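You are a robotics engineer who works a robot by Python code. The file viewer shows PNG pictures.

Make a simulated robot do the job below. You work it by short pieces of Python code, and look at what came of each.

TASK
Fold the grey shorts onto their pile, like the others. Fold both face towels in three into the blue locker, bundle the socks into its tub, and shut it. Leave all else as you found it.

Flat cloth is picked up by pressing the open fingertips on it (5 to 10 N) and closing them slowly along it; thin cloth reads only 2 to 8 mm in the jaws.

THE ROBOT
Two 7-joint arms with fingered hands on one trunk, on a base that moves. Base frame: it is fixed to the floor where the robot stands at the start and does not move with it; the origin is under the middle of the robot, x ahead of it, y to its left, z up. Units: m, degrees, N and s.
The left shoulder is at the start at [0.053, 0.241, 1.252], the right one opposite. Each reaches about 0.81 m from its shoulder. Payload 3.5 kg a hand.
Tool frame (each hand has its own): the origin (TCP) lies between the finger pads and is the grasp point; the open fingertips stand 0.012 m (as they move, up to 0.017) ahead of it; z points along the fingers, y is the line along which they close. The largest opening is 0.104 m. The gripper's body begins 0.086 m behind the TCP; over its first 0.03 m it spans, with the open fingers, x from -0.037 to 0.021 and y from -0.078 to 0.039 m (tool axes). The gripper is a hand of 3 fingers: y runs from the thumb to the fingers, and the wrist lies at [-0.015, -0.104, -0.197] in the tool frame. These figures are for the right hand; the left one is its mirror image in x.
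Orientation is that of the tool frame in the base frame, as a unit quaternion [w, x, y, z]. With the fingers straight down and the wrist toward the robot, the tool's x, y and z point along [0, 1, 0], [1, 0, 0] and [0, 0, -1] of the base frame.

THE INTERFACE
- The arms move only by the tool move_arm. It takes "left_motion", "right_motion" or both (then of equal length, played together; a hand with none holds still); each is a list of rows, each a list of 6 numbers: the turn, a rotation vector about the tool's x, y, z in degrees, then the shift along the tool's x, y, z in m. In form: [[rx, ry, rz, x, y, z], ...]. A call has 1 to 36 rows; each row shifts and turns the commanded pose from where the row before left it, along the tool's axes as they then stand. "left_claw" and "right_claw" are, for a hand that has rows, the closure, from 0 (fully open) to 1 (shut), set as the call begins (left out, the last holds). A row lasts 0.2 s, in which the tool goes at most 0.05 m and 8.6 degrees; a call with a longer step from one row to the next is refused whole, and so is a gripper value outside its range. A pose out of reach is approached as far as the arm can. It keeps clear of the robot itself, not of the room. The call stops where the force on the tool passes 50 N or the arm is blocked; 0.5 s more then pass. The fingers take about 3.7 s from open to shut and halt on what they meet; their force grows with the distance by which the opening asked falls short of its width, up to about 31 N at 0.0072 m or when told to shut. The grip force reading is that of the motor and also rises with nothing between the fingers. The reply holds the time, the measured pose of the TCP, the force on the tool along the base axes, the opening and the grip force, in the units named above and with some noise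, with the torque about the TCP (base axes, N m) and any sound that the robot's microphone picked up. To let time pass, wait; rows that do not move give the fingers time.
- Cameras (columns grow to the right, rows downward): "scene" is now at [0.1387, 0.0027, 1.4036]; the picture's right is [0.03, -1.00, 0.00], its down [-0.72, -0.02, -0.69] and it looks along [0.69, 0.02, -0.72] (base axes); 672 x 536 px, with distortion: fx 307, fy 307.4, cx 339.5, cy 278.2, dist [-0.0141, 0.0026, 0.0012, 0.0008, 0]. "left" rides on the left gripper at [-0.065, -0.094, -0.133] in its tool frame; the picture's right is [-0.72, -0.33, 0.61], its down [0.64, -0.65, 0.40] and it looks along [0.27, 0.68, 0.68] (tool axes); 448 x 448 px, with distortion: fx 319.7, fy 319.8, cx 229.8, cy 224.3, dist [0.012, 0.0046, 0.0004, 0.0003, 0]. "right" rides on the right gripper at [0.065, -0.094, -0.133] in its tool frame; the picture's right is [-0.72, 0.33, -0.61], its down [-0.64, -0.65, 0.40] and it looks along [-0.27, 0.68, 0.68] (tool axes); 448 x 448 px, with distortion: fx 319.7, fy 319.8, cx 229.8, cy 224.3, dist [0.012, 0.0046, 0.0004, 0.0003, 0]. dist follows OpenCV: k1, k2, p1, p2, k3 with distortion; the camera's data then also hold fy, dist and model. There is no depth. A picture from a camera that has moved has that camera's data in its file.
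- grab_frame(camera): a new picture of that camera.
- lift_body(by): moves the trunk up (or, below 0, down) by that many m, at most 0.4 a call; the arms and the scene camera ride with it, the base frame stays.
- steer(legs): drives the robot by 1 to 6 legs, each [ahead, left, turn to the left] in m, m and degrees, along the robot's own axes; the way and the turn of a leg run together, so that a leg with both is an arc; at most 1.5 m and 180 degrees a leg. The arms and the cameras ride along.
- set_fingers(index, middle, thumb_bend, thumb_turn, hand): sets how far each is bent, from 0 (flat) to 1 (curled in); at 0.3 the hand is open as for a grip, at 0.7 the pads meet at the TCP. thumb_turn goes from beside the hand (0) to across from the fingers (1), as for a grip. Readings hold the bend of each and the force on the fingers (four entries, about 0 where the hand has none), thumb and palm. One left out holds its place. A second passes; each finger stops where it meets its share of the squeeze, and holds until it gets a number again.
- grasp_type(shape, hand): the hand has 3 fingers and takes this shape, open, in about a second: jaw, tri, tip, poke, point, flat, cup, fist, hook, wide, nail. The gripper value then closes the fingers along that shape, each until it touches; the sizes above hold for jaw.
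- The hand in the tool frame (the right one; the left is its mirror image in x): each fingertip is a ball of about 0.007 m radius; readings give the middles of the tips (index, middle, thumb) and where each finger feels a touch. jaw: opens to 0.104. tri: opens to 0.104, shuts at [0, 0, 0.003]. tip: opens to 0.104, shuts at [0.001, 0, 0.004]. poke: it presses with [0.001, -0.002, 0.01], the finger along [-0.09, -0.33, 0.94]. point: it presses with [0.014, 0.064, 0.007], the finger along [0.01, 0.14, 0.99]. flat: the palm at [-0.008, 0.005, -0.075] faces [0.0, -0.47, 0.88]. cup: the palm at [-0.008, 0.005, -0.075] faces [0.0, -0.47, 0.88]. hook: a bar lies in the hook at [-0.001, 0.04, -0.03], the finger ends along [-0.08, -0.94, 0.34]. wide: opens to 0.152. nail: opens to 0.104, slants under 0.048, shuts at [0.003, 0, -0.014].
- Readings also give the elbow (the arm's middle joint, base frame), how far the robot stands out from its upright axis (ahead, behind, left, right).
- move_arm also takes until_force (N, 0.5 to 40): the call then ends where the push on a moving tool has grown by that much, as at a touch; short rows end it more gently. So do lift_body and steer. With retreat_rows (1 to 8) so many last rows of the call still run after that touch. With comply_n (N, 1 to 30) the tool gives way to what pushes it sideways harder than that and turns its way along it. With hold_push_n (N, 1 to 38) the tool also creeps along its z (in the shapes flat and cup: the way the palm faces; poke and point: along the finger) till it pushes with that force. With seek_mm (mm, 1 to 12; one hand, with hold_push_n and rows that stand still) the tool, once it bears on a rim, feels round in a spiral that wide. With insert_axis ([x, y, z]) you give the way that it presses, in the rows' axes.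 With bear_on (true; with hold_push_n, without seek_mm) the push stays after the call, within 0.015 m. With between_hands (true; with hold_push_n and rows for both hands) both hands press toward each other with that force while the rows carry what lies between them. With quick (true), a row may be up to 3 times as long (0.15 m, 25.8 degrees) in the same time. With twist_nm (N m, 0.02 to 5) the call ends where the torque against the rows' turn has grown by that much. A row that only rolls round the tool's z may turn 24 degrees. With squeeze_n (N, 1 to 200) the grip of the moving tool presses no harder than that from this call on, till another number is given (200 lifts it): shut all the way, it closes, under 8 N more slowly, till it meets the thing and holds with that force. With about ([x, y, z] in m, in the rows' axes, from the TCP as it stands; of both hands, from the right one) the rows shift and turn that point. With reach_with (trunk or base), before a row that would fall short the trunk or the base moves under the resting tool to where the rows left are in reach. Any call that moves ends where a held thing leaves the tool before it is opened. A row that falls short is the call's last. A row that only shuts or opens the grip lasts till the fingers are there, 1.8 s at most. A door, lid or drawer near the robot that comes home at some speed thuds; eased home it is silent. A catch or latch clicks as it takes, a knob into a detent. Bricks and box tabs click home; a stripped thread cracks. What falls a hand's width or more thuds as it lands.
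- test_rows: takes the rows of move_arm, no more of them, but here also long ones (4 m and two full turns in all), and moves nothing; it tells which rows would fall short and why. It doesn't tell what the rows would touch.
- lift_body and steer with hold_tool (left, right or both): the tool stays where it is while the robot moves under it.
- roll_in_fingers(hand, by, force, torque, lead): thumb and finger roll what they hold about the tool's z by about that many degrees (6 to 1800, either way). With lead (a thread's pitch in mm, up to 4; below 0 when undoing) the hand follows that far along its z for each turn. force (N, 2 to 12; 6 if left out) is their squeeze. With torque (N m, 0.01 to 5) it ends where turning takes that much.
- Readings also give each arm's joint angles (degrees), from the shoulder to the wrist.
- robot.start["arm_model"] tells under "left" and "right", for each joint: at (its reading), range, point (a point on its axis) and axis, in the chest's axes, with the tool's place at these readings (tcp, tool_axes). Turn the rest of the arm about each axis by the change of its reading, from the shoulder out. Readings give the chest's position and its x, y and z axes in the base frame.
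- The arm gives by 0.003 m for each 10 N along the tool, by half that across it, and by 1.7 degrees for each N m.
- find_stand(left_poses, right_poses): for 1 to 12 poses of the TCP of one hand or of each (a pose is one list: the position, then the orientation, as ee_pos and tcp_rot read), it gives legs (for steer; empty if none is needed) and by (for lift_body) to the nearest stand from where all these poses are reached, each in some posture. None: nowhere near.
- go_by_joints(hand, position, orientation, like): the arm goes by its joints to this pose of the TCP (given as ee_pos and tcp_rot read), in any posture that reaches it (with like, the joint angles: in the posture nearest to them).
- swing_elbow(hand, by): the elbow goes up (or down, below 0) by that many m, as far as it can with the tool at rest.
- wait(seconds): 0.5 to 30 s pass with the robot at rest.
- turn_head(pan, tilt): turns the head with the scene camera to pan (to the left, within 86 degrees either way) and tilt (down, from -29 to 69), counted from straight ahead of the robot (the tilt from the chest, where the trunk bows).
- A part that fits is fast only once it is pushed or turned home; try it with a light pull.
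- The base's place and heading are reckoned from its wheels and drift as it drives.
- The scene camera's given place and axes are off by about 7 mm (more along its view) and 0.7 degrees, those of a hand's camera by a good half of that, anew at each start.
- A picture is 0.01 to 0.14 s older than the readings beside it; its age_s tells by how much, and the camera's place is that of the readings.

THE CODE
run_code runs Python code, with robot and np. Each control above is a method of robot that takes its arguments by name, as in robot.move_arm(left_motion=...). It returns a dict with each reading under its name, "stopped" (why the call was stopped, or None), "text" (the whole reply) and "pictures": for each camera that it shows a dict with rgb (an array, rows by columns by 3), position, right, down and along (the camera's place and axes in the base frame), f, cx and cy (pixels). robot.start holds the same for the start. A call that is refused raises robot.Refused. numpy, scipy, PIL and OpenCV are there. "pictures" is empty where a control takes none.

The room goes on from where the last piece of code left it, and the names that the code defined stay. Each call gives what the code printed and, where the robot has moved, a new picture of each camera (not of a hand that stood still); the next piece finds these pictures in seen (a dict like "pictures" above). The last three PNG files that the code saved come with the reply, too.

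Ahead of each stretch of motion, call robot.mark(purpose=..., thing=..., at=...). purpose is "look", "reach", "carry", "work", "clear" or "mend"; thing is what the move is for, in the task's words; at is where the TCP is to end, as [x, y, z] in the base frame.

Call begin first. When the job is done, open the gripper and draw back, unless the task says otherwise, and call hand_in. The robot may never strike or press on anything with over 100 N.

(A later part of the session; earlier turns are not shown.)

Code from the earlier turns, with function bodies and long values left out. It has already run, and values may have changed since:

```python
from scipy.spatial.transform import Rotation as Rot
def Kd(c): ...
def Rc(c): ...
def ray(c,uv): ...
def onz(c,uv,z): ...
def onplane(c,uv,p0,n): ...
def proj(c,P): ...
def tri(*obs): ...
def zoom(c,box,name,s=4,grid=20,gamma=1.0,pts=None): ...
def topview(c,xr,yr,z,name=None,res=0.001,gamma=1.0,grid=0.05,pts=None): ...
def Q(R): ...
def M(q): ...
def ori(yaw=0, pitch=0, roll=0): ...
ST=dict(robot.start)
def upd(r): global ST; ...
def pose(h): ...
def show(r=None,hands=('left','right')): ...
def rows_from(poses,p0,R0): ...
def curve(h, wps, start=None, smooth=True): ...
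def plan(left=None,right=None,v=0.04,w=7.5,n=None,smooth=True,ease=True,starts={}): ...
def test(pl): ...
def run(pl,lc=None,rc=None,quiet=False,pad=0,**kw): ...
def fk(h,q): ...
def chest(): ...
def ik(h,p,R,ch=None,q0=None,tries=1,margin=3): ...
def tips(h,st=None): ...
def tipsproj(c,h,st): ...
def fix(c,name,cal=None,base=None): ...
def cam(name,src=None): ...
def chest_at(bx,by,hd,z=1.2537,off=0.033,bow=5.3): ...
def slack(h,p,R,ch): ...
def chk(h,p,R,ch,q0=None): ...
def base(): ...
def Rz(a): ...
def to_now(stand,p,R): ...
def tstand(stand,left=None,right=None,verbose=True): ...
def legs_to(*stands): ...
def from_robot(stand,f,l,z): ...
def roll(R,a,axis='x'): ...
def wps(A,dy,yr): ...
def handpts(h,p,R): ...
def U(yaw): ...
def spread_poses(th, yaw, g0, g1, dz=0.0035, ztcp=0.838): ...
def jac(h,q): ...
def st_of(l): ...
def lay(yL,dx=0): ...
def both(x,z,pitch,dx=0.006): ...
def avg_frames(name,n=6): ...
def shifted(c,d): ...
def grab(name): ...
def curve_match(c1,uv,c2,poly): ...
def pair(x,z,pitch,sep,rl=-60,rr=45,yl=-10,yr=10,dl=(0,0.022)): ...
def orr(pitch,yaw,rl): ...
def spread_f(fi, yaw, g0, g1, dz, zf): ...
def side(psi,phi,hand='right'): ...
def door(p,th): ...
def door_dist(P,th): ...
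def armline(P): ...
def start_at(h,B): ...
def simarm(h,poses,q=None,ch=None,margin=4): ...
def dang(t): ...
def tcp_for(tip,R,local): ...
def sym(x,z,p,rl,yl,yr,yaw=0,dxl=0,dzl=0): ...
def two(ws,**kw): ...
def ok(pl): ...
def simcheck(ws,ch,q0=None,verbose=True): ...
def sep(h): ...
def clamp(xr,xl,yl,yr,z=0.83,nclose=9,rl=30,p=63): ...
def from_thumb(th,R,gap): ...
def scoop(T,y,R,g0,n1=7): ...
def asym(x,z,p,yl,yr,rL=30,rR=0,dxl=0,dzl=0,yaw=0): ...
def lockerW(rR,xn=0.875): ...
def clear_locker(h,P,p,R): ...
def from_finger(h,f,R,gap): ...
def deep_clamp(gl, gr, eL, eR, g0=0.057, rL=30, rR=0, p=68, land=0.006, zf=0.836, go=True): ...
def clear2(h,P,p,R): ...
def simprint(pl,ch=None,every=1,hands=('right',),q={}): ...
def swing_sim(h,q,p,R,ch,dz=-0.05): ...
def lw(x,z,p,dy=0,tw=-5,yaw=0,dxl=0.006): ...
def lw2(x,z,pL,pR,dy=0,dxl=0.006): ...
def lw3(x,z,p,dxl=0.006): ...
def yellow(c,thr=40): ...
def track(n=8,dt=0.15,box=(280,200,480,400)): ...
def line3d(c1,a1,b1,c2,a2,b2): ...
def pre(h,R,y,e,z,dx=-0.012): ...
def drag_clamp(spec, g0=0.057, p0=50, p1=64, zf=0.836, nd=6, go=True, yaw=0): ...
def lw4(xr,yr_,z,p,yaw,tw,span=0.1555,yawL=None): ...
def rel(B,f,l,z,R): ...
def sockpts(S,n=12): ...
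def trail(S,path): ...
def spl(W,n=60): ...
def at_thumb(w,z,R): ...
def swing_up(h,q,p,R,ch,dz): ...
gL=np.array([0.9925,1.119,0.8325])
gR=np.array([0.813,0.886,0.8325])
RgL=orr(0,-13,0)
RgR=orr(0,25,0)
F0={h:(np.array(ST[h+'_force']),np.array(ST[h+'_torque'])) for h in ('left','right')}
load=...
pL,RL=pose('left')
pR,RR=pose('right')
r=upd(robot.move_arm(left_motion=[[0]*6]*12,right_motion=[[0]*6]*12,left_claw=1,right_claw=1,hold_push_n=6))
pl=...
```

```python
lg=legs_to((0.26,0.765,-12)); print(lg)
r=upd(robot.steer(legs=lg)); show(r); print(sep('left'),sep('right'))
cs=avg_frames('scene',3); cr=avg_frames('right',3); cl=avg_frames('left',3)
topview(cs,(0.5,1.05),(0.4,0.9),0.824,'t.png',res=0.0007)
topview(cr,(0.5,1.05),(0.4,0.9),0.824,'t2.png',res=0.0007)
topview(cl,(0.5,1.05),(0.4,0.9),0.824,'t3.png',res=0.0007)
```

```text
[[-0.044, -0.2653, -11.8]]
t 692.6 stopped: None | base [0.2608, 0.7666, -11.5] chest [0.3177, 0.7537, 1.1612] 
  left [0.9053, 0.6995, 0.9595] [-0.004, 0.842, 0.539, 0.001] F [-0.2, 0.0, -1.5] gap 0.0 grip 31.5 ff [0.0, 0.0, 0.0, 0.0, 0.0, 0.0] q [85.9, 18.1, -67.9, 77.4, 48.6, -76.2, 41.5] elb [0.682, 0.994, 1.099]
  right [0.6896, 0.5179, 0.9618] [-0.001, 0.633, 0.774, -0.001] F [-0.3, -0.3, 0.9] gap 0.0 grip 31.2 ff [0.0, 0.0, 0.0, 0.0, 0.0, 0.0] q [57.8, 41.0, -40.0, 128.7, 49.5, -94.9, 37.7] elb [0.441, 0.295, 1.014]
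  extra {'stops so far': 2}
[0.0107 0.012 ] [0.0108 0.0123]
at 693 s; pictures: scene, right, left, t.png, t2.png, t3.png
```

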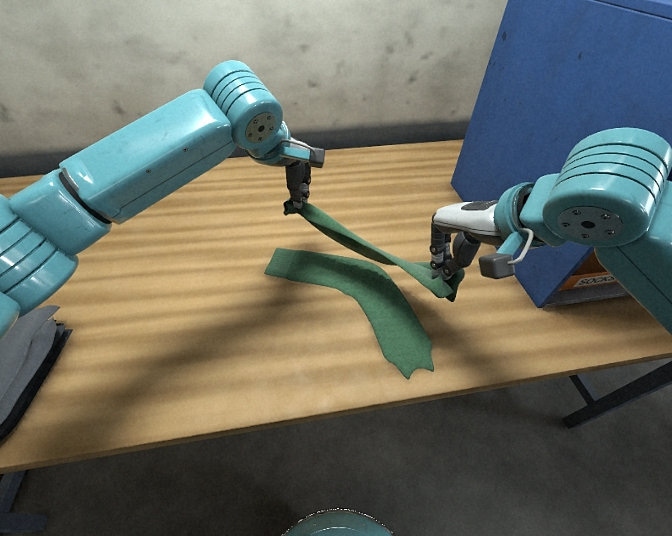

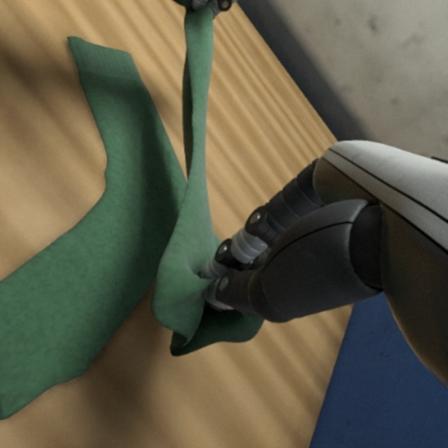

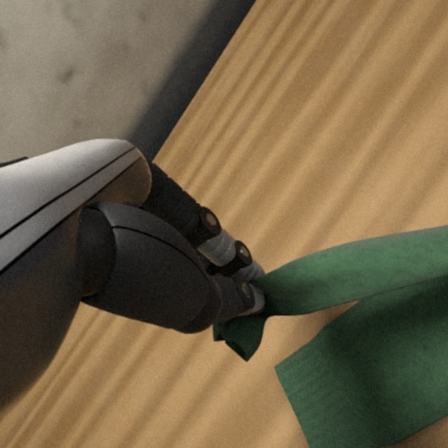

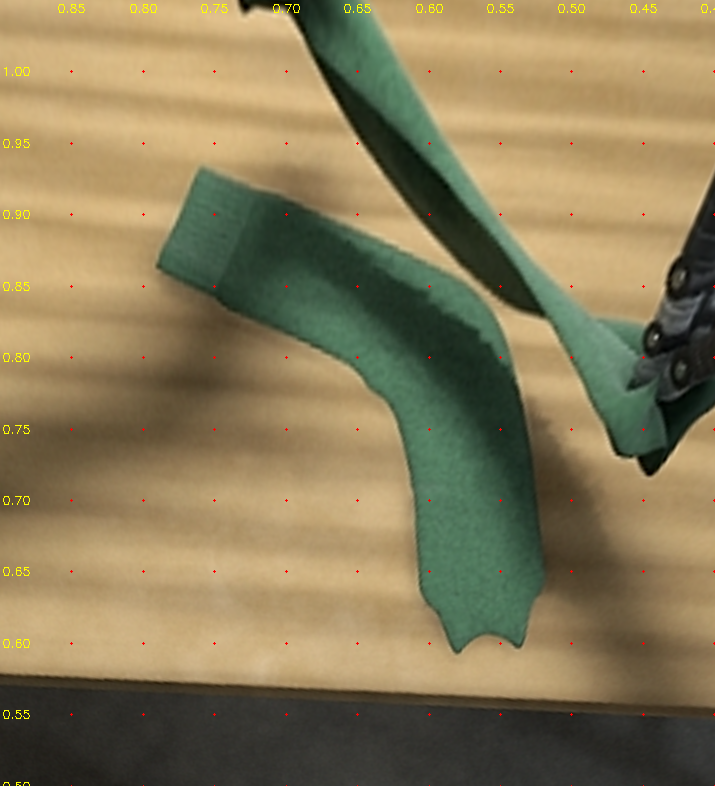

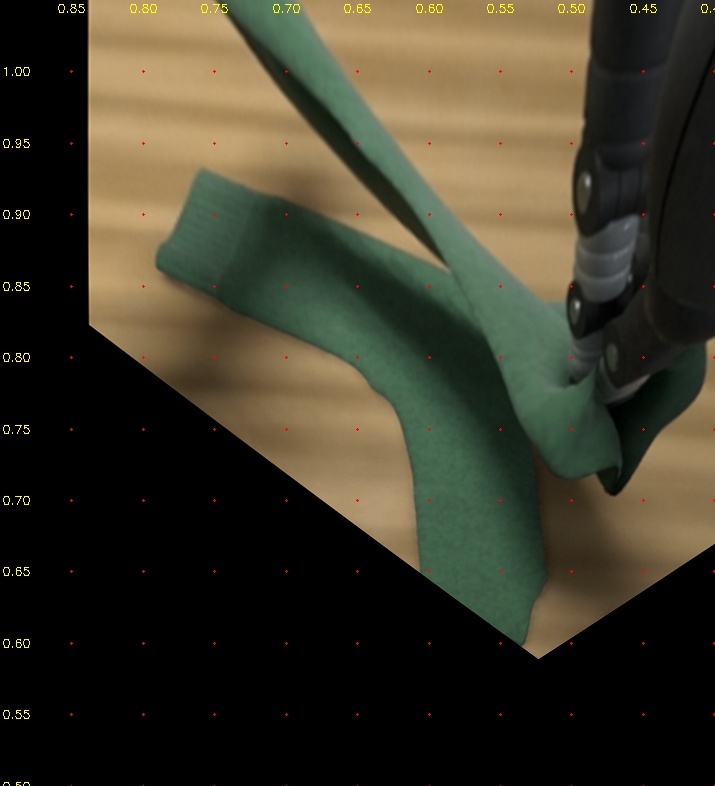

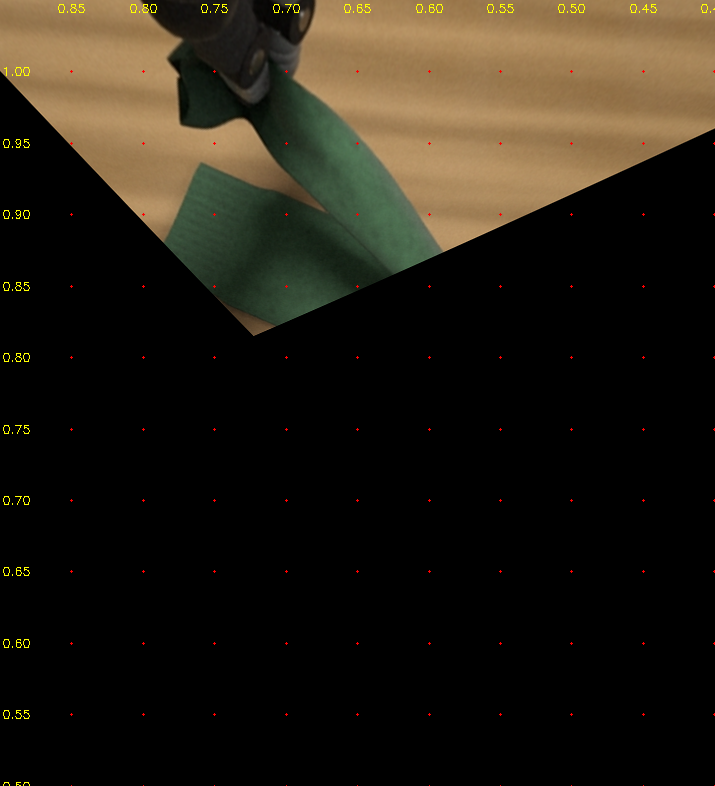

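```python
fL=np.array([0.884,0.742,0.841]); fR=np.array([0.679,0.567,0.841]); nn=np.array([0.644,-0.765,0]); ch_=np.array([0.765,0.644,0])
RfL=orr(0,-24,0); RfR=orr(0,8,0)
WL=[];WR=[]
for z,dd,ex in ((0.925,0.044,0.005),(0.895,0.028,0.003),(0.865,0.011,0.001),(0.841,0,0)):
    WL.append((np.r_[(fL+nn*dd+ch_*ex)[:2],z],RfL)); WR.append((np.r_[(fR+nn*dd-ch_*ex)[:2],z],RfR))
pl=plan(left=WL,right=WR,v=0.014)
if ok(pl):
    run(pl,pad=2)
    cs=avg_frames('scene',3); cr=avg_frames('right',3); cl=avg_frames('left',3)
    topview(cs,(0.5,1.05),(0.4,0.9),0.826,'t.png',res=0.0007,gamma=0.8)
```

```text
11 rows: every row is in reach
t 696.4 stopped: None | base [0.2606, 0.7662, -11.5] chest [0.3173, 0.7532, 1.1613] 
  left [0.8843, 0.7421, 0.8411] [0.002, 0.838, 0.545, -0.001] F [0.2, -0.3, -0.8] gap 0.0 grip 30.8 ff [0.0, 0.0, 0.0, 0.0, 0.1, 0.0] q [72.3, 26.8, -72.0, 85.5, 39.3, -65.5, 47.3] elb [0.657, 1.043, 1.037]
  right [0.6792, 0.5673, 0.8416] [0.001, 0.655, 0.756, -0.001] F [0.1, -0.9, 1.4] gap 0.0 grip 30.9 ff [0.0, 0.0, 0.1, 0.0, 0.1, 0.0] q [43.8, 35.4, -52.7, 126.2, 25.4, -85.5, 44.4] elb [0.413, 0.328, 0.954]
  extra {'left_mean force': [0.24, 0.02, -0.61], 'right_mean force': [-0.06, -0.86, 1.45], "left joints allow a turn about the tool's z of": [80.0, -90.0], "right joints allow a turn about the tool's z of": [40.0, -220.0], 'stops so far': 2}
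at 696 s; pictures: scene, right, left, t.png
```

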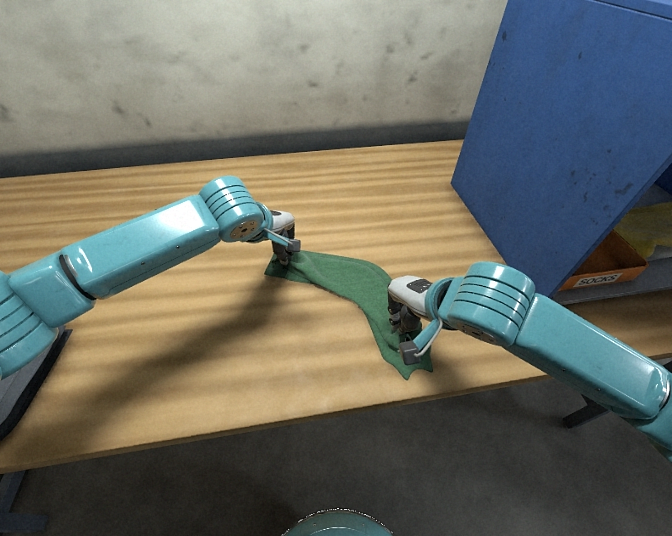

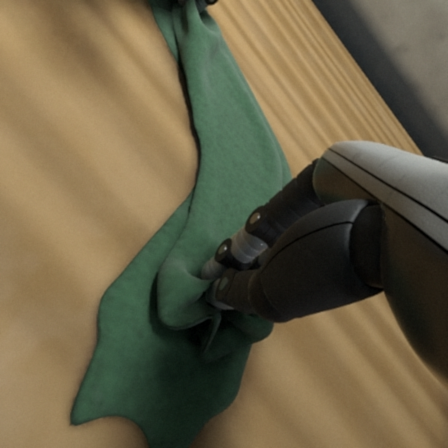

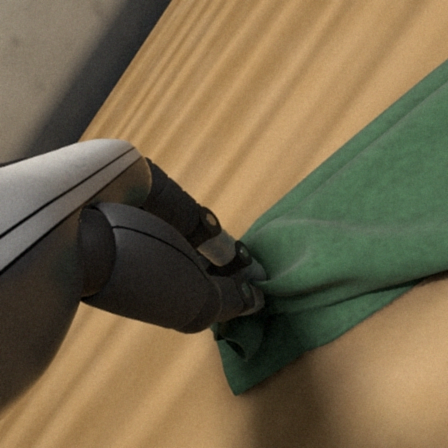

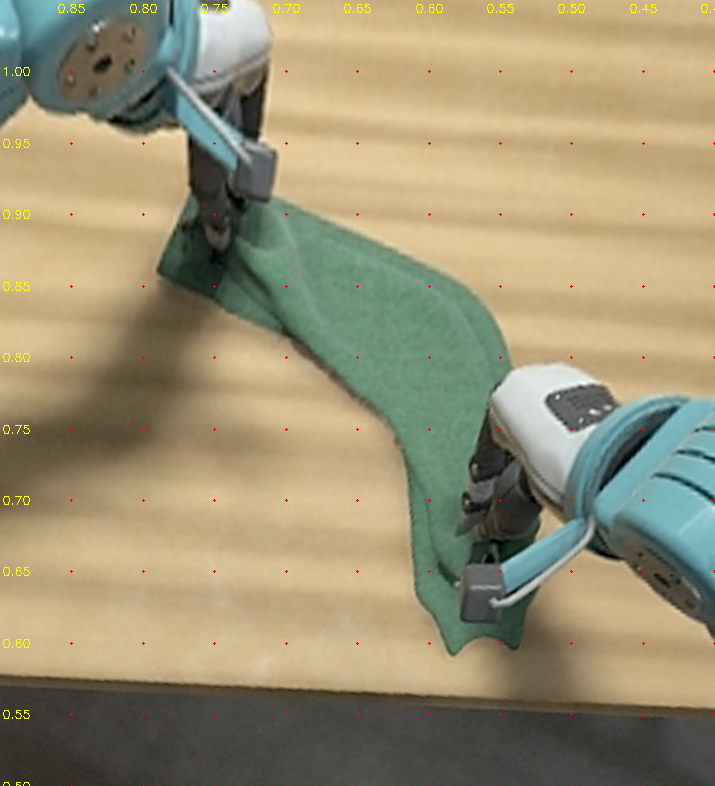

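```python
robot.mark(purpose='clear',thing='far sock',at=[0.655,0.563,0.89])
F0={h:(np.array(ST[h+'_force']),np.array(ST[h+'_torque'])) for h in ('left','right')}
pL,RL=pose('left'); pR,RR=pose('right')
pl=plan(left=[(np.r_[fL[:2],0.835],RfL)],right=[(np.r_[fR[:2],0.8352],RfR)],n=2,ease=False)
run(pl,pad=2,quiet=True); load('left'); load('right')
pL,RL=pose('left'); pR,RR=pose('right')
n=10
rowsR=[[0,0,0,0,-0.0028,0]]*n+[[0]*6]*2
rowsR[0]=[0,0,0,0,-0.001,0]
r=upd(robot.move_arm(left_motion=[[0]*6]*(n+2),right_motion=rowsR,left_claw=0.55,right_claw=0.5)); show(r); load('left'); load('right')
```

```text
left Fz 3.1 load centre x,y (tool) [-0.0115 -0.002 ] tips z [0.8324 0.8341 0.8323]
right Fz 4.5 load centre x,y (tool) [-0.0179 -0.0002] tips z [0.8334 0.8342 0.8332]
t 702.5 stopped: None | base [0.2606, 0.7662, -11.5] chest [0.317, 0.7534, 1.1613] 
  left [0.884, 0.7419, 0.8359] [0.001, 0.838, 0.545, 0.003] F [-1.0, -0.8, 1.5] gap 0.0468 grip 0.1 ff [0.0, 0.1, 0.0, 0.0, 0.0, 0.0] q [71.9, 26.5, -72.3, 85.0, 38.4, -65.3, 47.4] elb [0.6561, 1.041, 1.035]
  right [0.6538, 0.5639, 0.8357] [0.002, 0.657, 0.754, 0.003] F [1.8, 0.6, 3.8] gap 0.0162 grip 0.5 ff [0.1, 0.0, 0.0, 0.0, 0.0, 0.0] q [39.8, 38.5, -52.7, 131.2, 23.1, -85.2, 46.3] elb [0.392, 0.319, 0.951]
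  extra {'left_mean force': [-0.95, -0.48, 1.14], 'right_mean force': [1.61, 0.54, 3.74], "left joints allow a turn about the tool's z of": [80.0, -90.0], "right joints allow a turn about the tool's z of": [40.0, -230.0], 'stops so far': 2}
left Fz 2.3 load centre x,y (tool) [-0.001   0.0621] tips z [0.8319 0.8322 0.8321]
right Fz 2.4 load centre x,y (tool) [-0.0149  0.0149] tips z [0.8315 0.8318 0.8337]
at 703 s; pictures: scene, right, left
```

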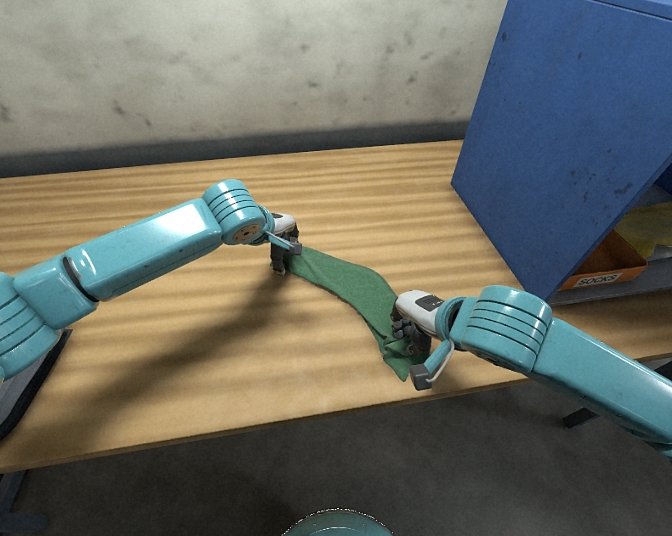

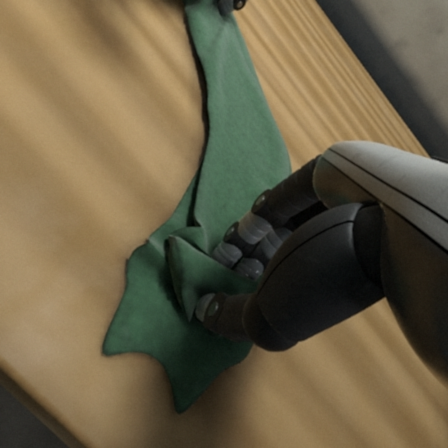

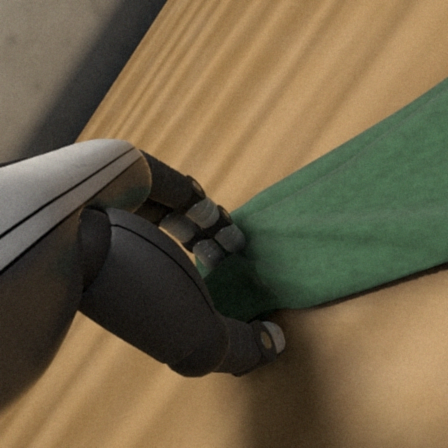

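```python
pL,RL=pose('left'); pR,RR=pose('right')
pl=plan(left=[(pL+[0,0,0.012],RL),(pL+[0,0.003,0.035],RL),(np.array([0.84,0.79,0.92]),RL)],right=[(pR+[0,0,0.012],RR),(pR+[0,0,0.035],RR),(np.array([0.655,0.53,0.915]),RR)],v=0.012)
if ok(pl):
    run(pl,pad=1)
    cs=avg_frames('scene',4); cr=avg_frames('right',4); cl=avg_frames('left',4)
    topview(cs,(0.5,1.05),(0.4,0.9),0.826,'t.png',res=0.0007,gamma=0.8)
    zoom(cr,(0,100,330,448),'r.png',3,gamma=0.7); zoom(cl,(150,100,448,448),'l.png',3,gamma=0.7)
```

```text
11 rows: every row is in reach
t 705.2 stopped: None | base [0.2606, 0.7662, -11.5] chest [0.3174, 0.7532, 1.1611] 
  left [0.8412, 0.7908, 0.9199] [-0.001, 0.838, 0.546, 0.003] F [0.6, -0.2, -1.5] gap 0.0462 grip 0.1 ff [0.1, 0.0, 0.1, 0.0, 0.0, 0.1] q [76.3, 38.9, -67.8, 106.6, 46.0, -77.6, 50.5] elb [0.65, 1.103, 1.068]
  right [0.6547, 0.5298, 0.9139] [0.0, 0.657, 0.754, 0.002] F [-0.3, -0.1, 0.5] gap 0.0493 grip 0.0 ff [0.0, 0.1, 0.0, 0.0, 0.0, 0.0] q [47.3, 42.2, -42.3, 136.6, 38.7, -94.1, 44.2] elb [0.408, 0.297, 0.984]
  extra {"left joints allow a turn about the tool's z of": [130.0, -140.0], "right joints allow a turn about the tool's z of": [30.0, -230.0], 'stops so far': 2}
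at 705 s; pictures: scene, right, left, t.png, r.png, l.png
```

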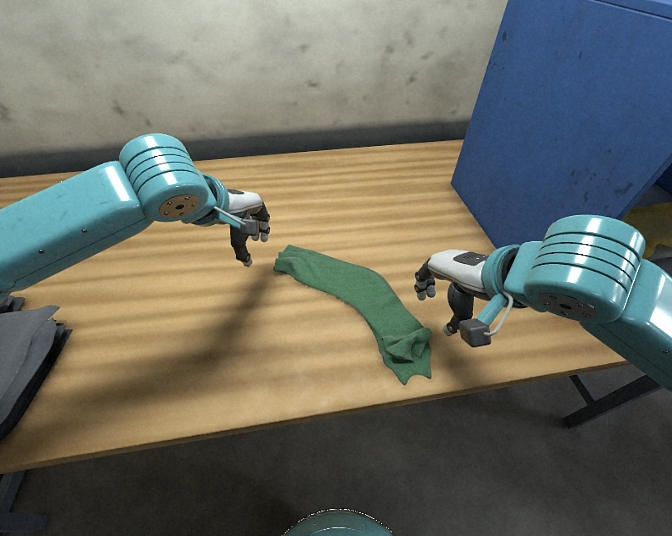

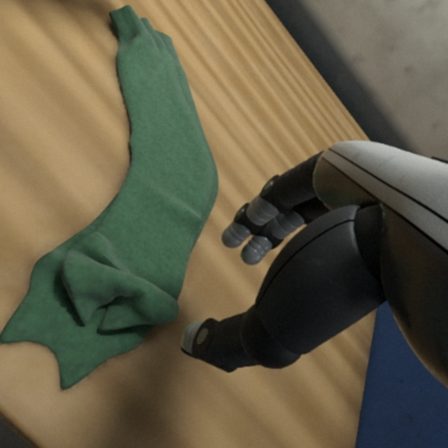

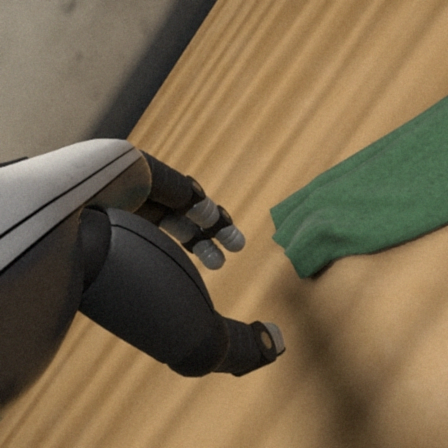

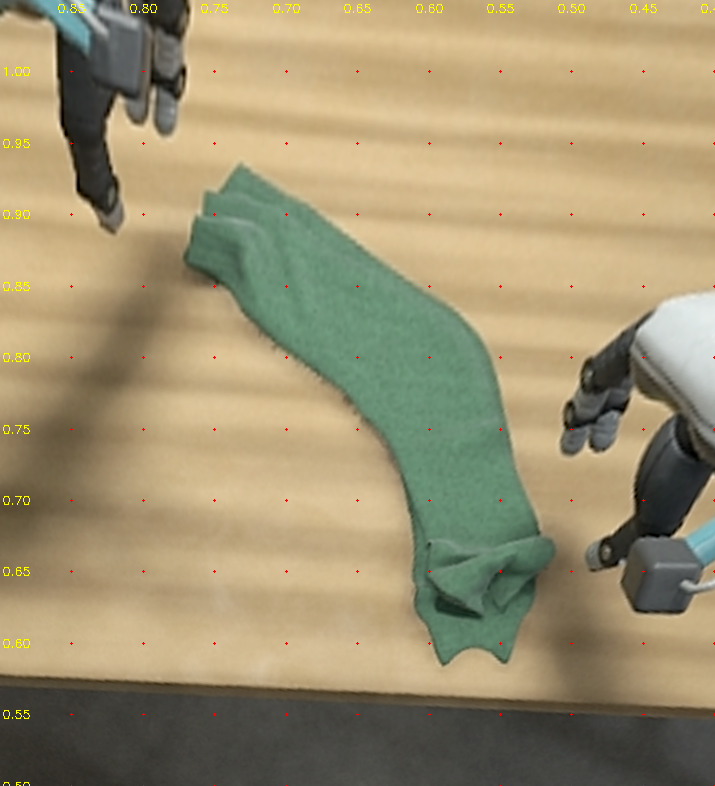

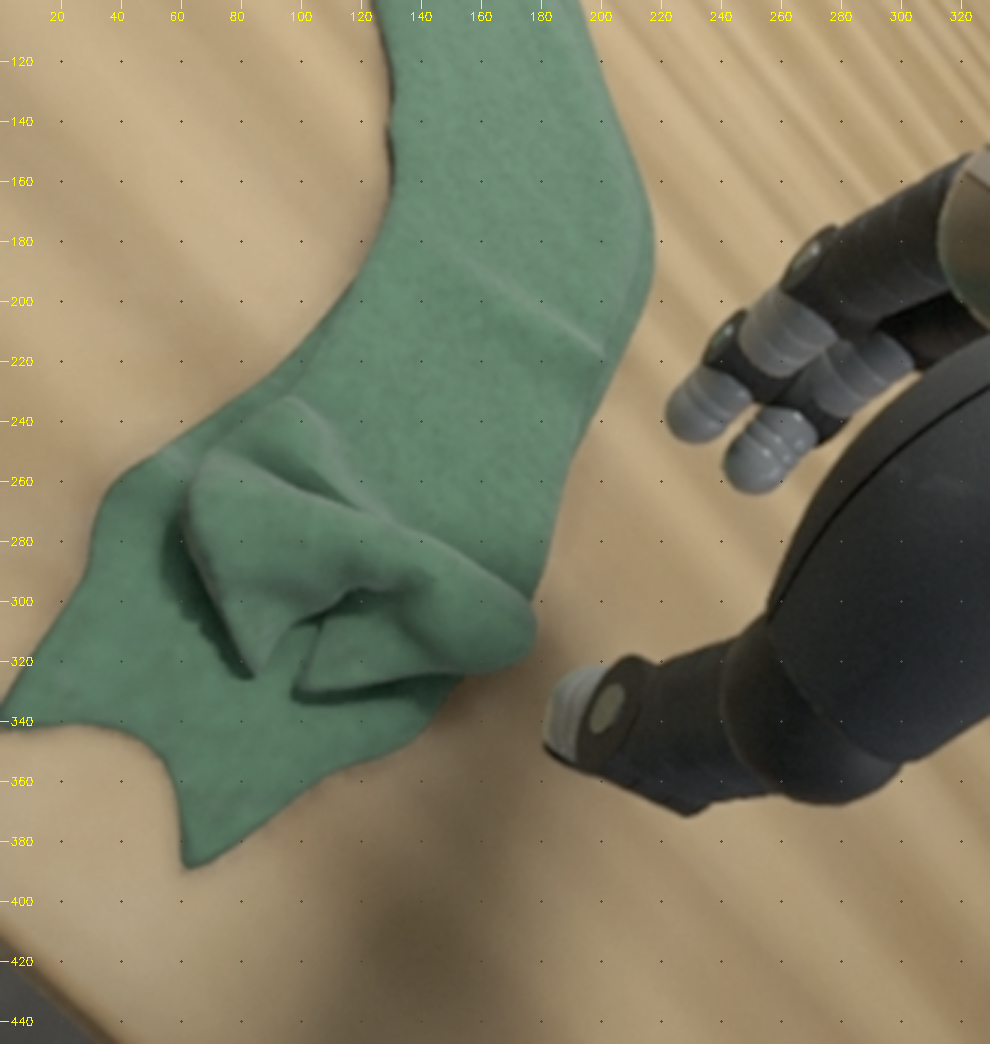

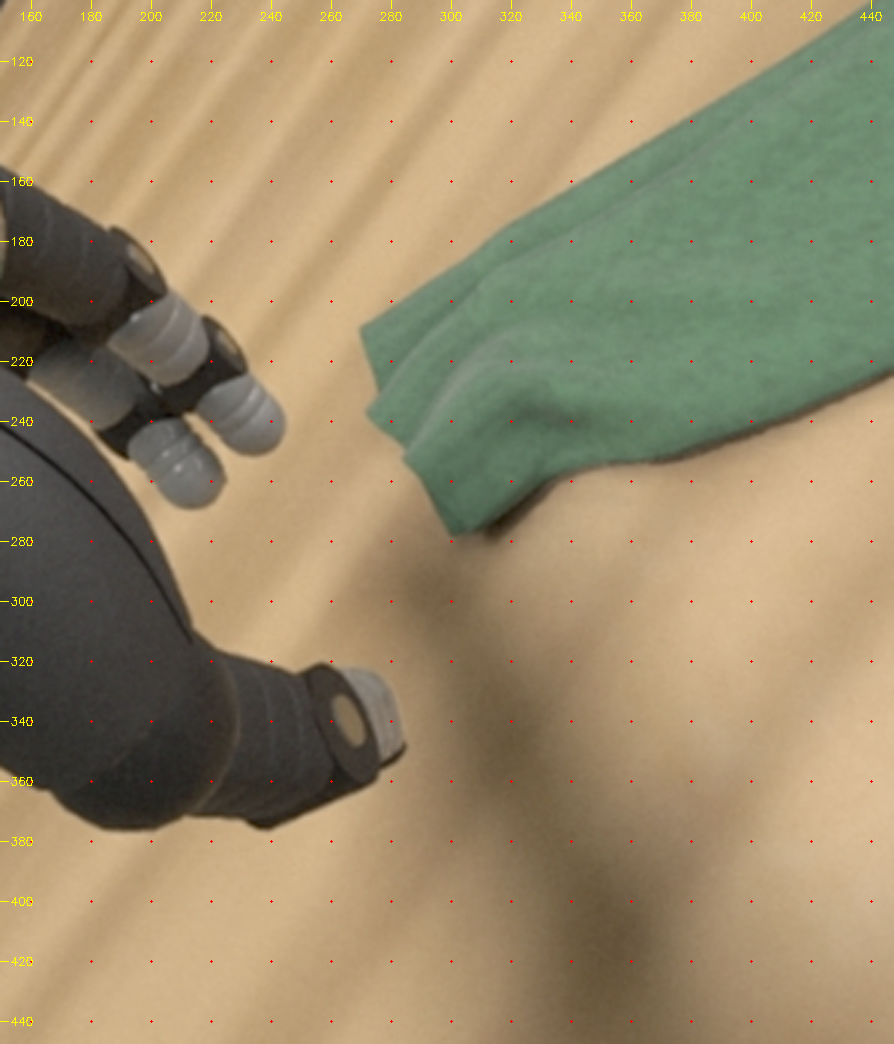

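```python
for uv in [(330,420),(400,404),(470,389)]: pass
E=[onz(cs,uv,0.8206).round(4) for uv in [(300,420),(400,400.5),(500,380)]]; print(E)
print('edge by hand cam',[onz(cr,uv,0.8206).round(4) for uv in [(2,411),(40,445)]])
e=0.5645; yaw0=8; rl0=25
def Rg(p,yaw=yaw0,rl=rl0): return Rz(yaw)@orr(p,0,rl)
def wide_clamp(h,land,e,g0,p0,p1,zf,yaw,rl,npitch=12,xth=-0.0135,zend=None):
    u=Rz(yaw)@[1,0,0]; Rp_=lambda p: Rz(yaw)@orr(p,0,rl)
    lat=lambda p: Rz(yaw)@[0,(orr(p,0,rl)@[0.011 if h=='left' else -0.011,0,0.004])[1],0]
    def P(x,z,p,g):
        f=np.r_[land[0],land[1],z]+u*(x-land[0])/u[0]+lat(p); return (from_finger(h,f,Rp_(p),g),Rp_(p))
    w=[P(land[0]-0.02,zf+0.05,p0,g0),P(land[0]-0.003,zf+0.018,p0,g0),P(land[0],zf,p0,g0)]
    n=int(np.ceil(g0/0.0056)); S=[]
    for i in range(1,n+1):
        g=max(g0-0.0056*i,0); p=p0+(p1-p0)*min(i/npitch,1)
        q,R=P(land[0],zf,p,g); thx=(q+R@[0,-(g/2+0.0075),0.003])[0]
        x=min(land[0],land[0]+(e+xth-thx))
        S.append(P(x,zf,p,g))
    print('land thumb',(w[-1][0]+w[-1][1]@[0,-(g0/2+0.0075),0.003]).round(3))
    for i in range(0,n,2):
        q,R=S[i]; g=max(g0-0.0056*(i+1),0)
        print(i+1,'finger',(q+R@[0.011 if h=='left' else -0.011,g/2+0.0075,0.004]).round(3),'thumb',(q+R@[0,-(g/2+0.0075),0.003]).round(3))
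    return w,S
w,S=wide_clamp('right',(0.644,0.570),e,0.098,28,62,0.833,yaw0,rl0,npitch=15)
B=base(); park=rel(B,0.53,0.27,0.94,orr(25,0,0)); print(park[0])
p,R=pose('right')
pl=plan(right=[(np.array([0.59,0.548,0.895]),Rg(18,rl=14))]+w+S[2::3]+[S[-1]],v=0.02,w=6)
ok(pl); _=simprint(pl,every=3)
```

```text
[array([0.5687, 0.7554, 0.8206]), array([0.5646, 0.603 , 0.8206]), array([0.5612, 0.4366, 0.8206])]
edge by hand cam [array([0.565 , 0.5604, 0.8206]), array([0.5638, 0.5334, 0.8206])]
land thumb [0.542 0.557 0.785]
1 finger [0.645 0.562 0.833] thumb [0.549 0.558 0.784]
3 finger [0.634 0.56  0.833] thumb [0.551 0.558 0.783]
5 finger [0.621 0.558 0.833] thumb [0.551 0.558 0.783]
7 finger [0.609 0.557 0.833] thumb [0.551 0.558 0.786]
9 finger [0.598 0.555 0.833] thumb [0.551 0.558 0.79 ]
11 finger [0.587 0.554 0.833] thumb [0.551 0.558 0.795]
13 finger [0.578 0.552 0.833] thumb [0.551 0.558 0.802]
15 finger [0.571 0.551 0.833] thumb [0.551 0.558 0.81 ]
17 finger [0.565 0.551 0.833] thumb [0.551 0.558 0.82 ]
[0.8338 0.9251 0.94  ]
17 rows: right hand would fall short: row 2, 3, 4, 5, 6, 7 (row 2: joint 4 at its end (1 is at the shoulder); short by 0.004 m and 1.0 degrees; another posture of the arm reaches the last pose; with reach_with the robot looks for a place from which the rows are in reach)
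right 0 [0.645 0.532 0.913] elb [0.393 0.29  0.982] wr [0.538 0.496 1.106] clr [ 0.555  0.743 -0.237] [ 44.  44. -41. 140.  38. -91.  45.]
right 3 [0.597 0.545 0.899] elb [0.307 0.255 1.002] wr [0.501 0.456 1.028] clr [0.529 9.    9.   ] [ 27.  60. -43. 140.  25. -54.  53.]
right 6 [0.571 0.559 0.867] elb [0.239 0.241 1.036] wr [0.425 0.435 0.957] clr [0.524 9.    9.   ] [  3.  70. -42. 140. -22. -23.  90.]
right 9 [0.59  0.562 0.816] elb [0.237 0.259 1.002] wr [0.432 0.442 0.92 ] clr [0.542 9.    9.   ] [  2.  63. -44. 132. -26. -19.  89.]
right 12 [0.575 0.56  0.813] elb [0.134 0.372 0.939] wr [0.395 0.437 0.864] clr [0.667 9.    9.   ] [-26.  35. -11. 124. -50.  12.  86.]
right 15 [0.556 0.558 0.823] elb [0.112 0.47  0.915] wr [0.37  0.434 0.815] clr [0.7 9.  9. ] [-30.  15.   2. 115. -42.  43.  66.]
right 16 [0.552 0.557 0.83 ] elb [0.107 0.471 0.918] wr [0.366 0.433 0.819] clr [0.699 9.    9.   ] [-31.  15.   2. 116. -42.  43.  65.]
at 705 s; pictures: scene
```

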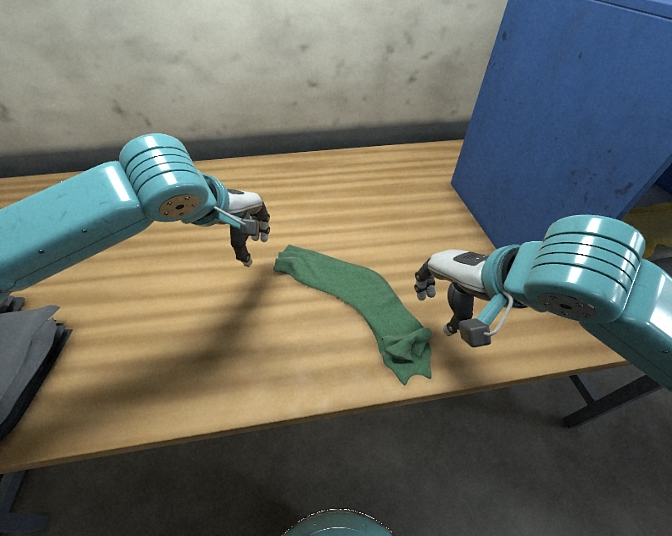

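```python
def foldpath(p0,R0,heel,nu,pend,th_end=100,rf=0.93,n=6,zend=None,zc=0.83):
    a=np.array([-np.sin(np.radians(nu)),np.cos(np.radians(nu)),0]); u=np.array([np.cos(np.radians(nu)),np.sin(np.radians(nu)),0])
    h=np.r_[heel,zc]; d0=p0-h; d1=np.array(pend)-h
    r0=np.hypot(d0@u,d0[2]); r1=np.hypot(d1@u,d1[2]); f0=np.arctan2(d0[2],-d0@u); f1=np.arctan2(d1[2],-d1@u); out=[]
    for i in range(1,n+1):
        t=i/n; f=f0+(f1-f0)*t; r=(r0+(r1-r0)*t)*(1-(1-rf)*np.sin(np.pi*t)**0.8)
        p=h+a*((d0@a)*(1-t)+(d1@a)*t)-u*r*np.cos(f)+np.array([0,0,r*np.sin(f)])
        out.append((p,Rot.from_rotvec(a*np.radians(th_end*min(1,t*1.05))).as_matrix()@R0))
    return out
chs=chest_at(B[0],B[1],B[2],z=1.215,off=0.044,bow=8)
for rl0 in (0,12,30):
    import io,contextlib
    with contextlib.redirect_stdout(io.StringIO()): w,S=wide_clamp('right',(0.644,0.570),e,0.098,28,62,0.833,yaw0,rl0,npitch=15)
    Fp=foldpath(S[-1][0],S[-1][1],(0.71,0.59),28,(0.80,0.69,0.865))
    st0=(p+[0,0,0.054],R)
    pl=plan(right=[(np.array([0.60,0.548,0.91]),Rg(18,rl=rl0/2))]+w+S[2::3]+[S[-1]]+Fp,v=0.02,w=6,starts={'right':st0})
    res=simarm('right',pl['right'][1],ch=chs)
    print('roll',rl0)
    for i in list(range(0,len(res),3))+[len(res)-1]: print('  ',pl['right'][1][i][0].round(3),res[i][0].round().astype(int),res[i][1][3].round(2),round(slack('right',*pl['right'][1][i],chs),3))
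```

```text
roll 0
   [0.647 0.532 0.962] [ 44  44 -43 136  36 -90  44] [0.39 0.3  1.04] 0.27
   [0.607 0.545 0.92 ] [ 27  50 -51 140   7 -69  52] [0.32 0.29 1.02] 0.225
   [0.575 0.558 0.871] [ 10  55 -59 140 -30 -56  70] [0.25 0.29 1.02] 0.243
   [0.592 0.563 0.817] [  8  50 -60 129 -39 -49  76] [0.25 0.3  1.  ] 0.303
   [0.575 0.56  0.81 ] [ -4  48 -56 119 -82 -43 107] [0.2  0.32 0.99] 0.345
   [0.555 0.558 0.822] [  -5   46  -62  106 -114  -59  133] [0.2  0.33 0.99] 0.394
   [0.565 0.564 0.871] [ -9  51 -54 128 -88 -46 102] [0.19 0.31 1.01] 0.305
   [0.593 0.579 0.921] [  7  47 -57 140 -43 -55  61] [0.25 0.31 0.99] 0.231
   [0.637 0.603 0.953] [ 35  33 -61 140  -8 -84  39] [0.38 0.35 0.98] 0.234
   [0.689 0.63  0.961] [  49   18  -57  126   11 -103   30] [0.46 0.41 1.  ] 0.314
   [0.74  0.658 0.947] [  60    3  -57   98   19 -106   22] [0.52 0.47 1.04] 0.425
   [0.779 0.679 0.909] [  68  -11  -59   60   24 -100   13] [0.55 0.55 1.08] 0.531
   [0.8   0.69  0.865] [ 80 -18 -86  35  54 -88  13] [0.56 0.58 1.14] 0.599
   [0.8   0.69  0.865] [ 80 -18 -86  35  54 -88  13] [0.56 0.58 1.14] 0.599
roll 12
   [0.647 0.532 0.962] [ 44  44 -42 136  37 -89  44] [0.38 0.3  1.04] 0.271
   [0.607 0.545 0.92 ] [ 24  53 -46 139  13 -62  52] [0.3  0.28 1.03] 0.23
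   [0.574 0.558 0.872] [  1  60 -46 140 -22 -40  73] [0.23 0.27 1.04] 0.253
   [0.591 0.563 0.818] [ -1  52 -46 127 -31 -29  77] [0.22 0.3  1.01] 0.313
   [0.575 0.56  0.812] [-29  16  -8 117 -68  15  83] [0.11 0.47 0.96] 0.354
   [0.555 0.558 0.823] [-29  -2   8 104 -50  49  54] [0.12 0.56 0.96] 0.401
   [0.565 0.564 0.872] [-34  14  -4 127 -70  18  80] [0.09 0.48 0.98] 0.311
   [0.593 0.579 0.922] [  6  55 -50 140 -33 -40  70] [0.24 0.29 1.02] 0.236
   [0.638 0.603 0.953] [ 44  45 -64 140   7 -69  53] [0.38 0.3  1.03] 0.235
   [0.689 0.631 0.961] [ 60  29 -63 127  29 -88  46] [0.47 0.35 1.05] 0.313
   [0.74  0.658 0.947] [ 69  13 -65  98  41 -94  36] [0.53 0.42 1.08] 0.424
   [0.78  0.679 0.909] [ 76  -4 -68  61  46 -92  23] [0.56 0.51 1.11] 0.53
   [0.8   0.69  0.865] [ 84 -16 -90  31  69 -82  14] [0.56 0.57 1.14] 0.598
   [0.8   0.69  0.865] [ 84 -16 -90  31  69 -82  14] [0.56 0.57 1.14] 0.598
roll 30
   [0.648 0.532 0.961] [ 43  44 -42 136  38 -88  44] [0.38 0.29 1.04] 0.272
   [0.607 0.545 0.919] [ 18  57 -38 140  22 -53  50] [0.28 0.27 1.04] 0.242
   [0.573 0.558 0.875] [ -9  60 -29 133   5 -15  60] [0.2  0.27 1.05] 0.286
   [0.589 0.562 0.823] [ -3  54 -37 118   3  -3  58] [0.21 0.29 1.02] 0.348
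   [0.576 0.56  0.814] [-15  43 -26 108  -3  19  48] [0.17 0.34 0.99] 0.387
   [0.556 0.558 0.824] [-18  34 -21  97  -5  45  37] [0.16 0.38 0.97] 0.427
   [0.565 0.564 0.872] [-22  44 -19 119  -4  19  42] [0.15 0.34 1.01] 0.344
   [0.593 0.579 0.921] [ -6  57 -28 136   3 -14  50] [0.21 0.28 1.03] 0.27
   [0.638 0.603 0.952] [ 30  52 -46 138  28 -49  45] [0.32 0.28 1.03] 0.261
   [0.689 0.63  0.961] [ 52  35 -52 124  44 -73  42] [0.43 0.33 1.04] 0.326
   [0.74  0.658 0.947] [ 65  19 -58  97  53 -84  37] [0.51 0.39 1.07] 0.428
   [0.78  0.679 0.909] [ 74   1 -62  61  57 -87  25] [0.55 0.48 1.1 ] 0.53
   [0.8   0.69  0.865] [ 81 -19 -69  15  64 -80   8] [0.56 0.58 1.14] 0.597
   [0.8   0.69  0.865] [ 81 -19 -69  15  64 -80   8] [0.56 0.58 1.14] 0.597
at 705 s; pictures: none, as the robot has not moved
```

```python
rl0=30
with contextlib.redirect_stdout(io.StringIO()): w,S=wide_clamp('right',(0.644,0.570),e,0.098,28,62,0.833,yaw0,rl0,npitch=15)
def foldpath(p0,R0,heel,nu,pend,th_end=100,rf=0.93,n=6,zc=0.83,pw=0.8):
    a=np.array([-np.sin(np.radians(nu)),np.cos(np.radians(nu)),0]); u=np.array([np.cos(np.radians(nu)),np.sin(np.radians(nu)),0])
    h=np.r_[heel,zc]; d0=p0-h; d1=np.array(pend)-h
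    r0=np.hypot(d0@u,d0[2]); r1=np.hypot(d1@u,d1[2]); f0=np.arctan2(d0[2],-d0@u); f1=np.arctan2(d1[2],-d1@u); out=[]
    for i in range(1,n+1):
        t=i/n; f=f0+(f1-f0)*t; r=(r0+(r1-r0)*t)*(1-(1-rf)*abs(np.sin(np.pi*t))**0.8)
        p=h+a*((d0@a)*(1-t)+(d1@a)*t)-u*r*np.cos(f)+np.array([0,0,r*np.sin(f)])
        out.append((p,Rot.from_rotvec(a*np.radians(th_end*t**pw)).as_matrix()@R0))
    return out
Fp=foldpath(S[-1][0],S[-1][1],(0.71,0.59),28,(0.80,0.69,0.865),th_end=95)
allp=w+S[::3]+Fp
best=[]
for z,off,bow in ((1.25,0.033,5.3),(1.215,0.044,8),(1.186,0.05,10)):
  for bx in np.arange(0.2,0.33,0.02):
    for by in np.arange(0.70,0.95,0.03):
      for hd in (-15,-8,0,8):
        c=chest_at(bx,by,hd,z=z,off=off,bow=bow); s=[slack('right',p_,R_,c) for p_,R_ in allp]
        best.append((min(min(s)-0.27,0.58-max(s)),z,round(bx,2),round(by,2),hd,round(min(s),3),round(max(s),3)))
best.sort(reverse=True)
for b_ in best[:6]: print(b_)
print([b_ for b_ in best if b_[3]<0.83][:6])
```

```text
(np.float64(0.05377032504119106), 1.25, np.float64(0.24), np.float64(0.94), 8, np.float64(0.327), np.float64(0.526))
(np.float64(0.05009685429099764), 1.25, np.float64(0.3), np.float64(0.94), -8, np.float64(0.325), np.float64(0.53))
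(np.float64(0.04982394040986371), 1.215, np.float64(0.22), np.float64(0.94), 8, np.float64(0.32), np.float64(0.524))
(np.float64(0.04677709790743284), 1.25, np.float64(0.28), np.float64(0.94), 0, np.float64(0.317), np.float64(0.52))
(np.float64(0.04612211114656639), 1.186, np.float64(0.2), np.float64(0.94), 8, np.float64(0.316), np.float64(0.531))
(np.float64(0.045040159434263316), 1.215, np.float64(0.24), np.float64(0.94), 0, np.float64(0.319), np.float64(0.535))
[(np.float64(0.015692940985743364), 1.25, np.float64(0.2), np.float64(0.82), 8, np.float64(0.287), np.float64(0.564)), (np.float64(0.008767978329938864), 1.25, np.float64(0.3), np.float64(0.82), -15, np.float64(0.279), np.float64(0.564)), (np.float64(0.008048364673841457), 1.25, np.float64(0.24), np.float64(0.82), 0, np.float64(0.278), np.float64(0.559)), (np.float64(0.0071465925793247065), 1.25, np.float64(0.26), np.float64(0.82), -8, np.float64(0.286), np.float64(0.573)), (np.float64(0.00593138631688489), 1.25, np.float64(0.2), np.float64(0.79), 8, np.float64(0.276), np.float64(0.569)), (np.float64(0.00346604393231853), 1.25, np.float64(0.22), np.float64(0.82), 8, np.float64(0.273), np.float64(0.545))]
at 705 s; pictures: none, as the robot has not moved
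```

```python
robot.mark(purpose='reach',thing='socks',at=[0.59,0.56,0.82])
r=upd(robot.lift_body(by=0.088))
r=upd(robot.steer(legs=legs_to((0.25,0.89,0)))); show(r)
p,R=pose('right')
pl=plan(right=[(np.array([0.60,0.60,0.97]),Rg(14,rl=15)),(np.array([0.555,0.545,0.93]),Rg(24,rl=28))],v=0.03,w=6)
if ok(pl):
    run(pl,rc=0.06,pad=1)
    cs=avg_frames('scene',4); cr=avg_frames('right',4)
    topview(cs,(0.5,1.0),(0.4,0.9),0.826,'t.png',res=0.0007,gamma=0.8)
    topview(cr,(0.5,1.0),(0.4,0.9),0.826,'t2.png',res=0.0007,gamma=0.8)
```

```text
t 708.6 stopped: None | base [0.2518, 0.8861, -0.2] chest [0.2831, 0.8847, 1.2489] 
  left [0.8143, 1.0256, 1.0073] [-0.001, 0.779, 0.627, 0.003] F [-0.3, -0.2, -1.4] gap 0.0462 grip 0.1 ff [0.1, 0.1, 0.0, 0.0, 0.0, 0.0] q [59.3, 28.8, -47.5, 99.7, 37.0, -85.2, 35.7] elb [0.537, 1.252, 1.101]
  right [0.6838, 0.733, 1.0019] [0.0, 0.578, 0.816, 0.002] F [0.0, -0.3, 0.9] gap 0.0493 grip 0.1 ff [0.0, 0.0, 0.0, 0.1, 0.0, 0.0] q [41.6, 37.5, -37.9, 130.9, 37.3, -94.7, 37.7] elb [0.468, 0.475, 1.058]
  extra {'stops so far': 2}
10 rows: every row is in reach
t 711.2 stopped: None | base [0.2517, 0.8865, -0.1] chest [0.283, 0.8856, 1.2485] 
  right [0.5547, 0.5453, 0.9304] [-0.045, 0.586, 0.749, 0.307] F [0.3, 0.0, 1.6] gap 0.0952 grip 0.1 ff [0.0, 0.0, 0.0, 0.0, 0.0, 0.0] q [-53.1, 44.1, 33.2, 124.0, 116.0, -29.1, -45.1] elb [0.139, 0.424, 1.119]
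  extra {"right joints allow a turn about the tool's z of": [10.0, -180.0], 'stops so far': 2}
at 711 s; pictures: scene, right, left, t.png, t2.png
```

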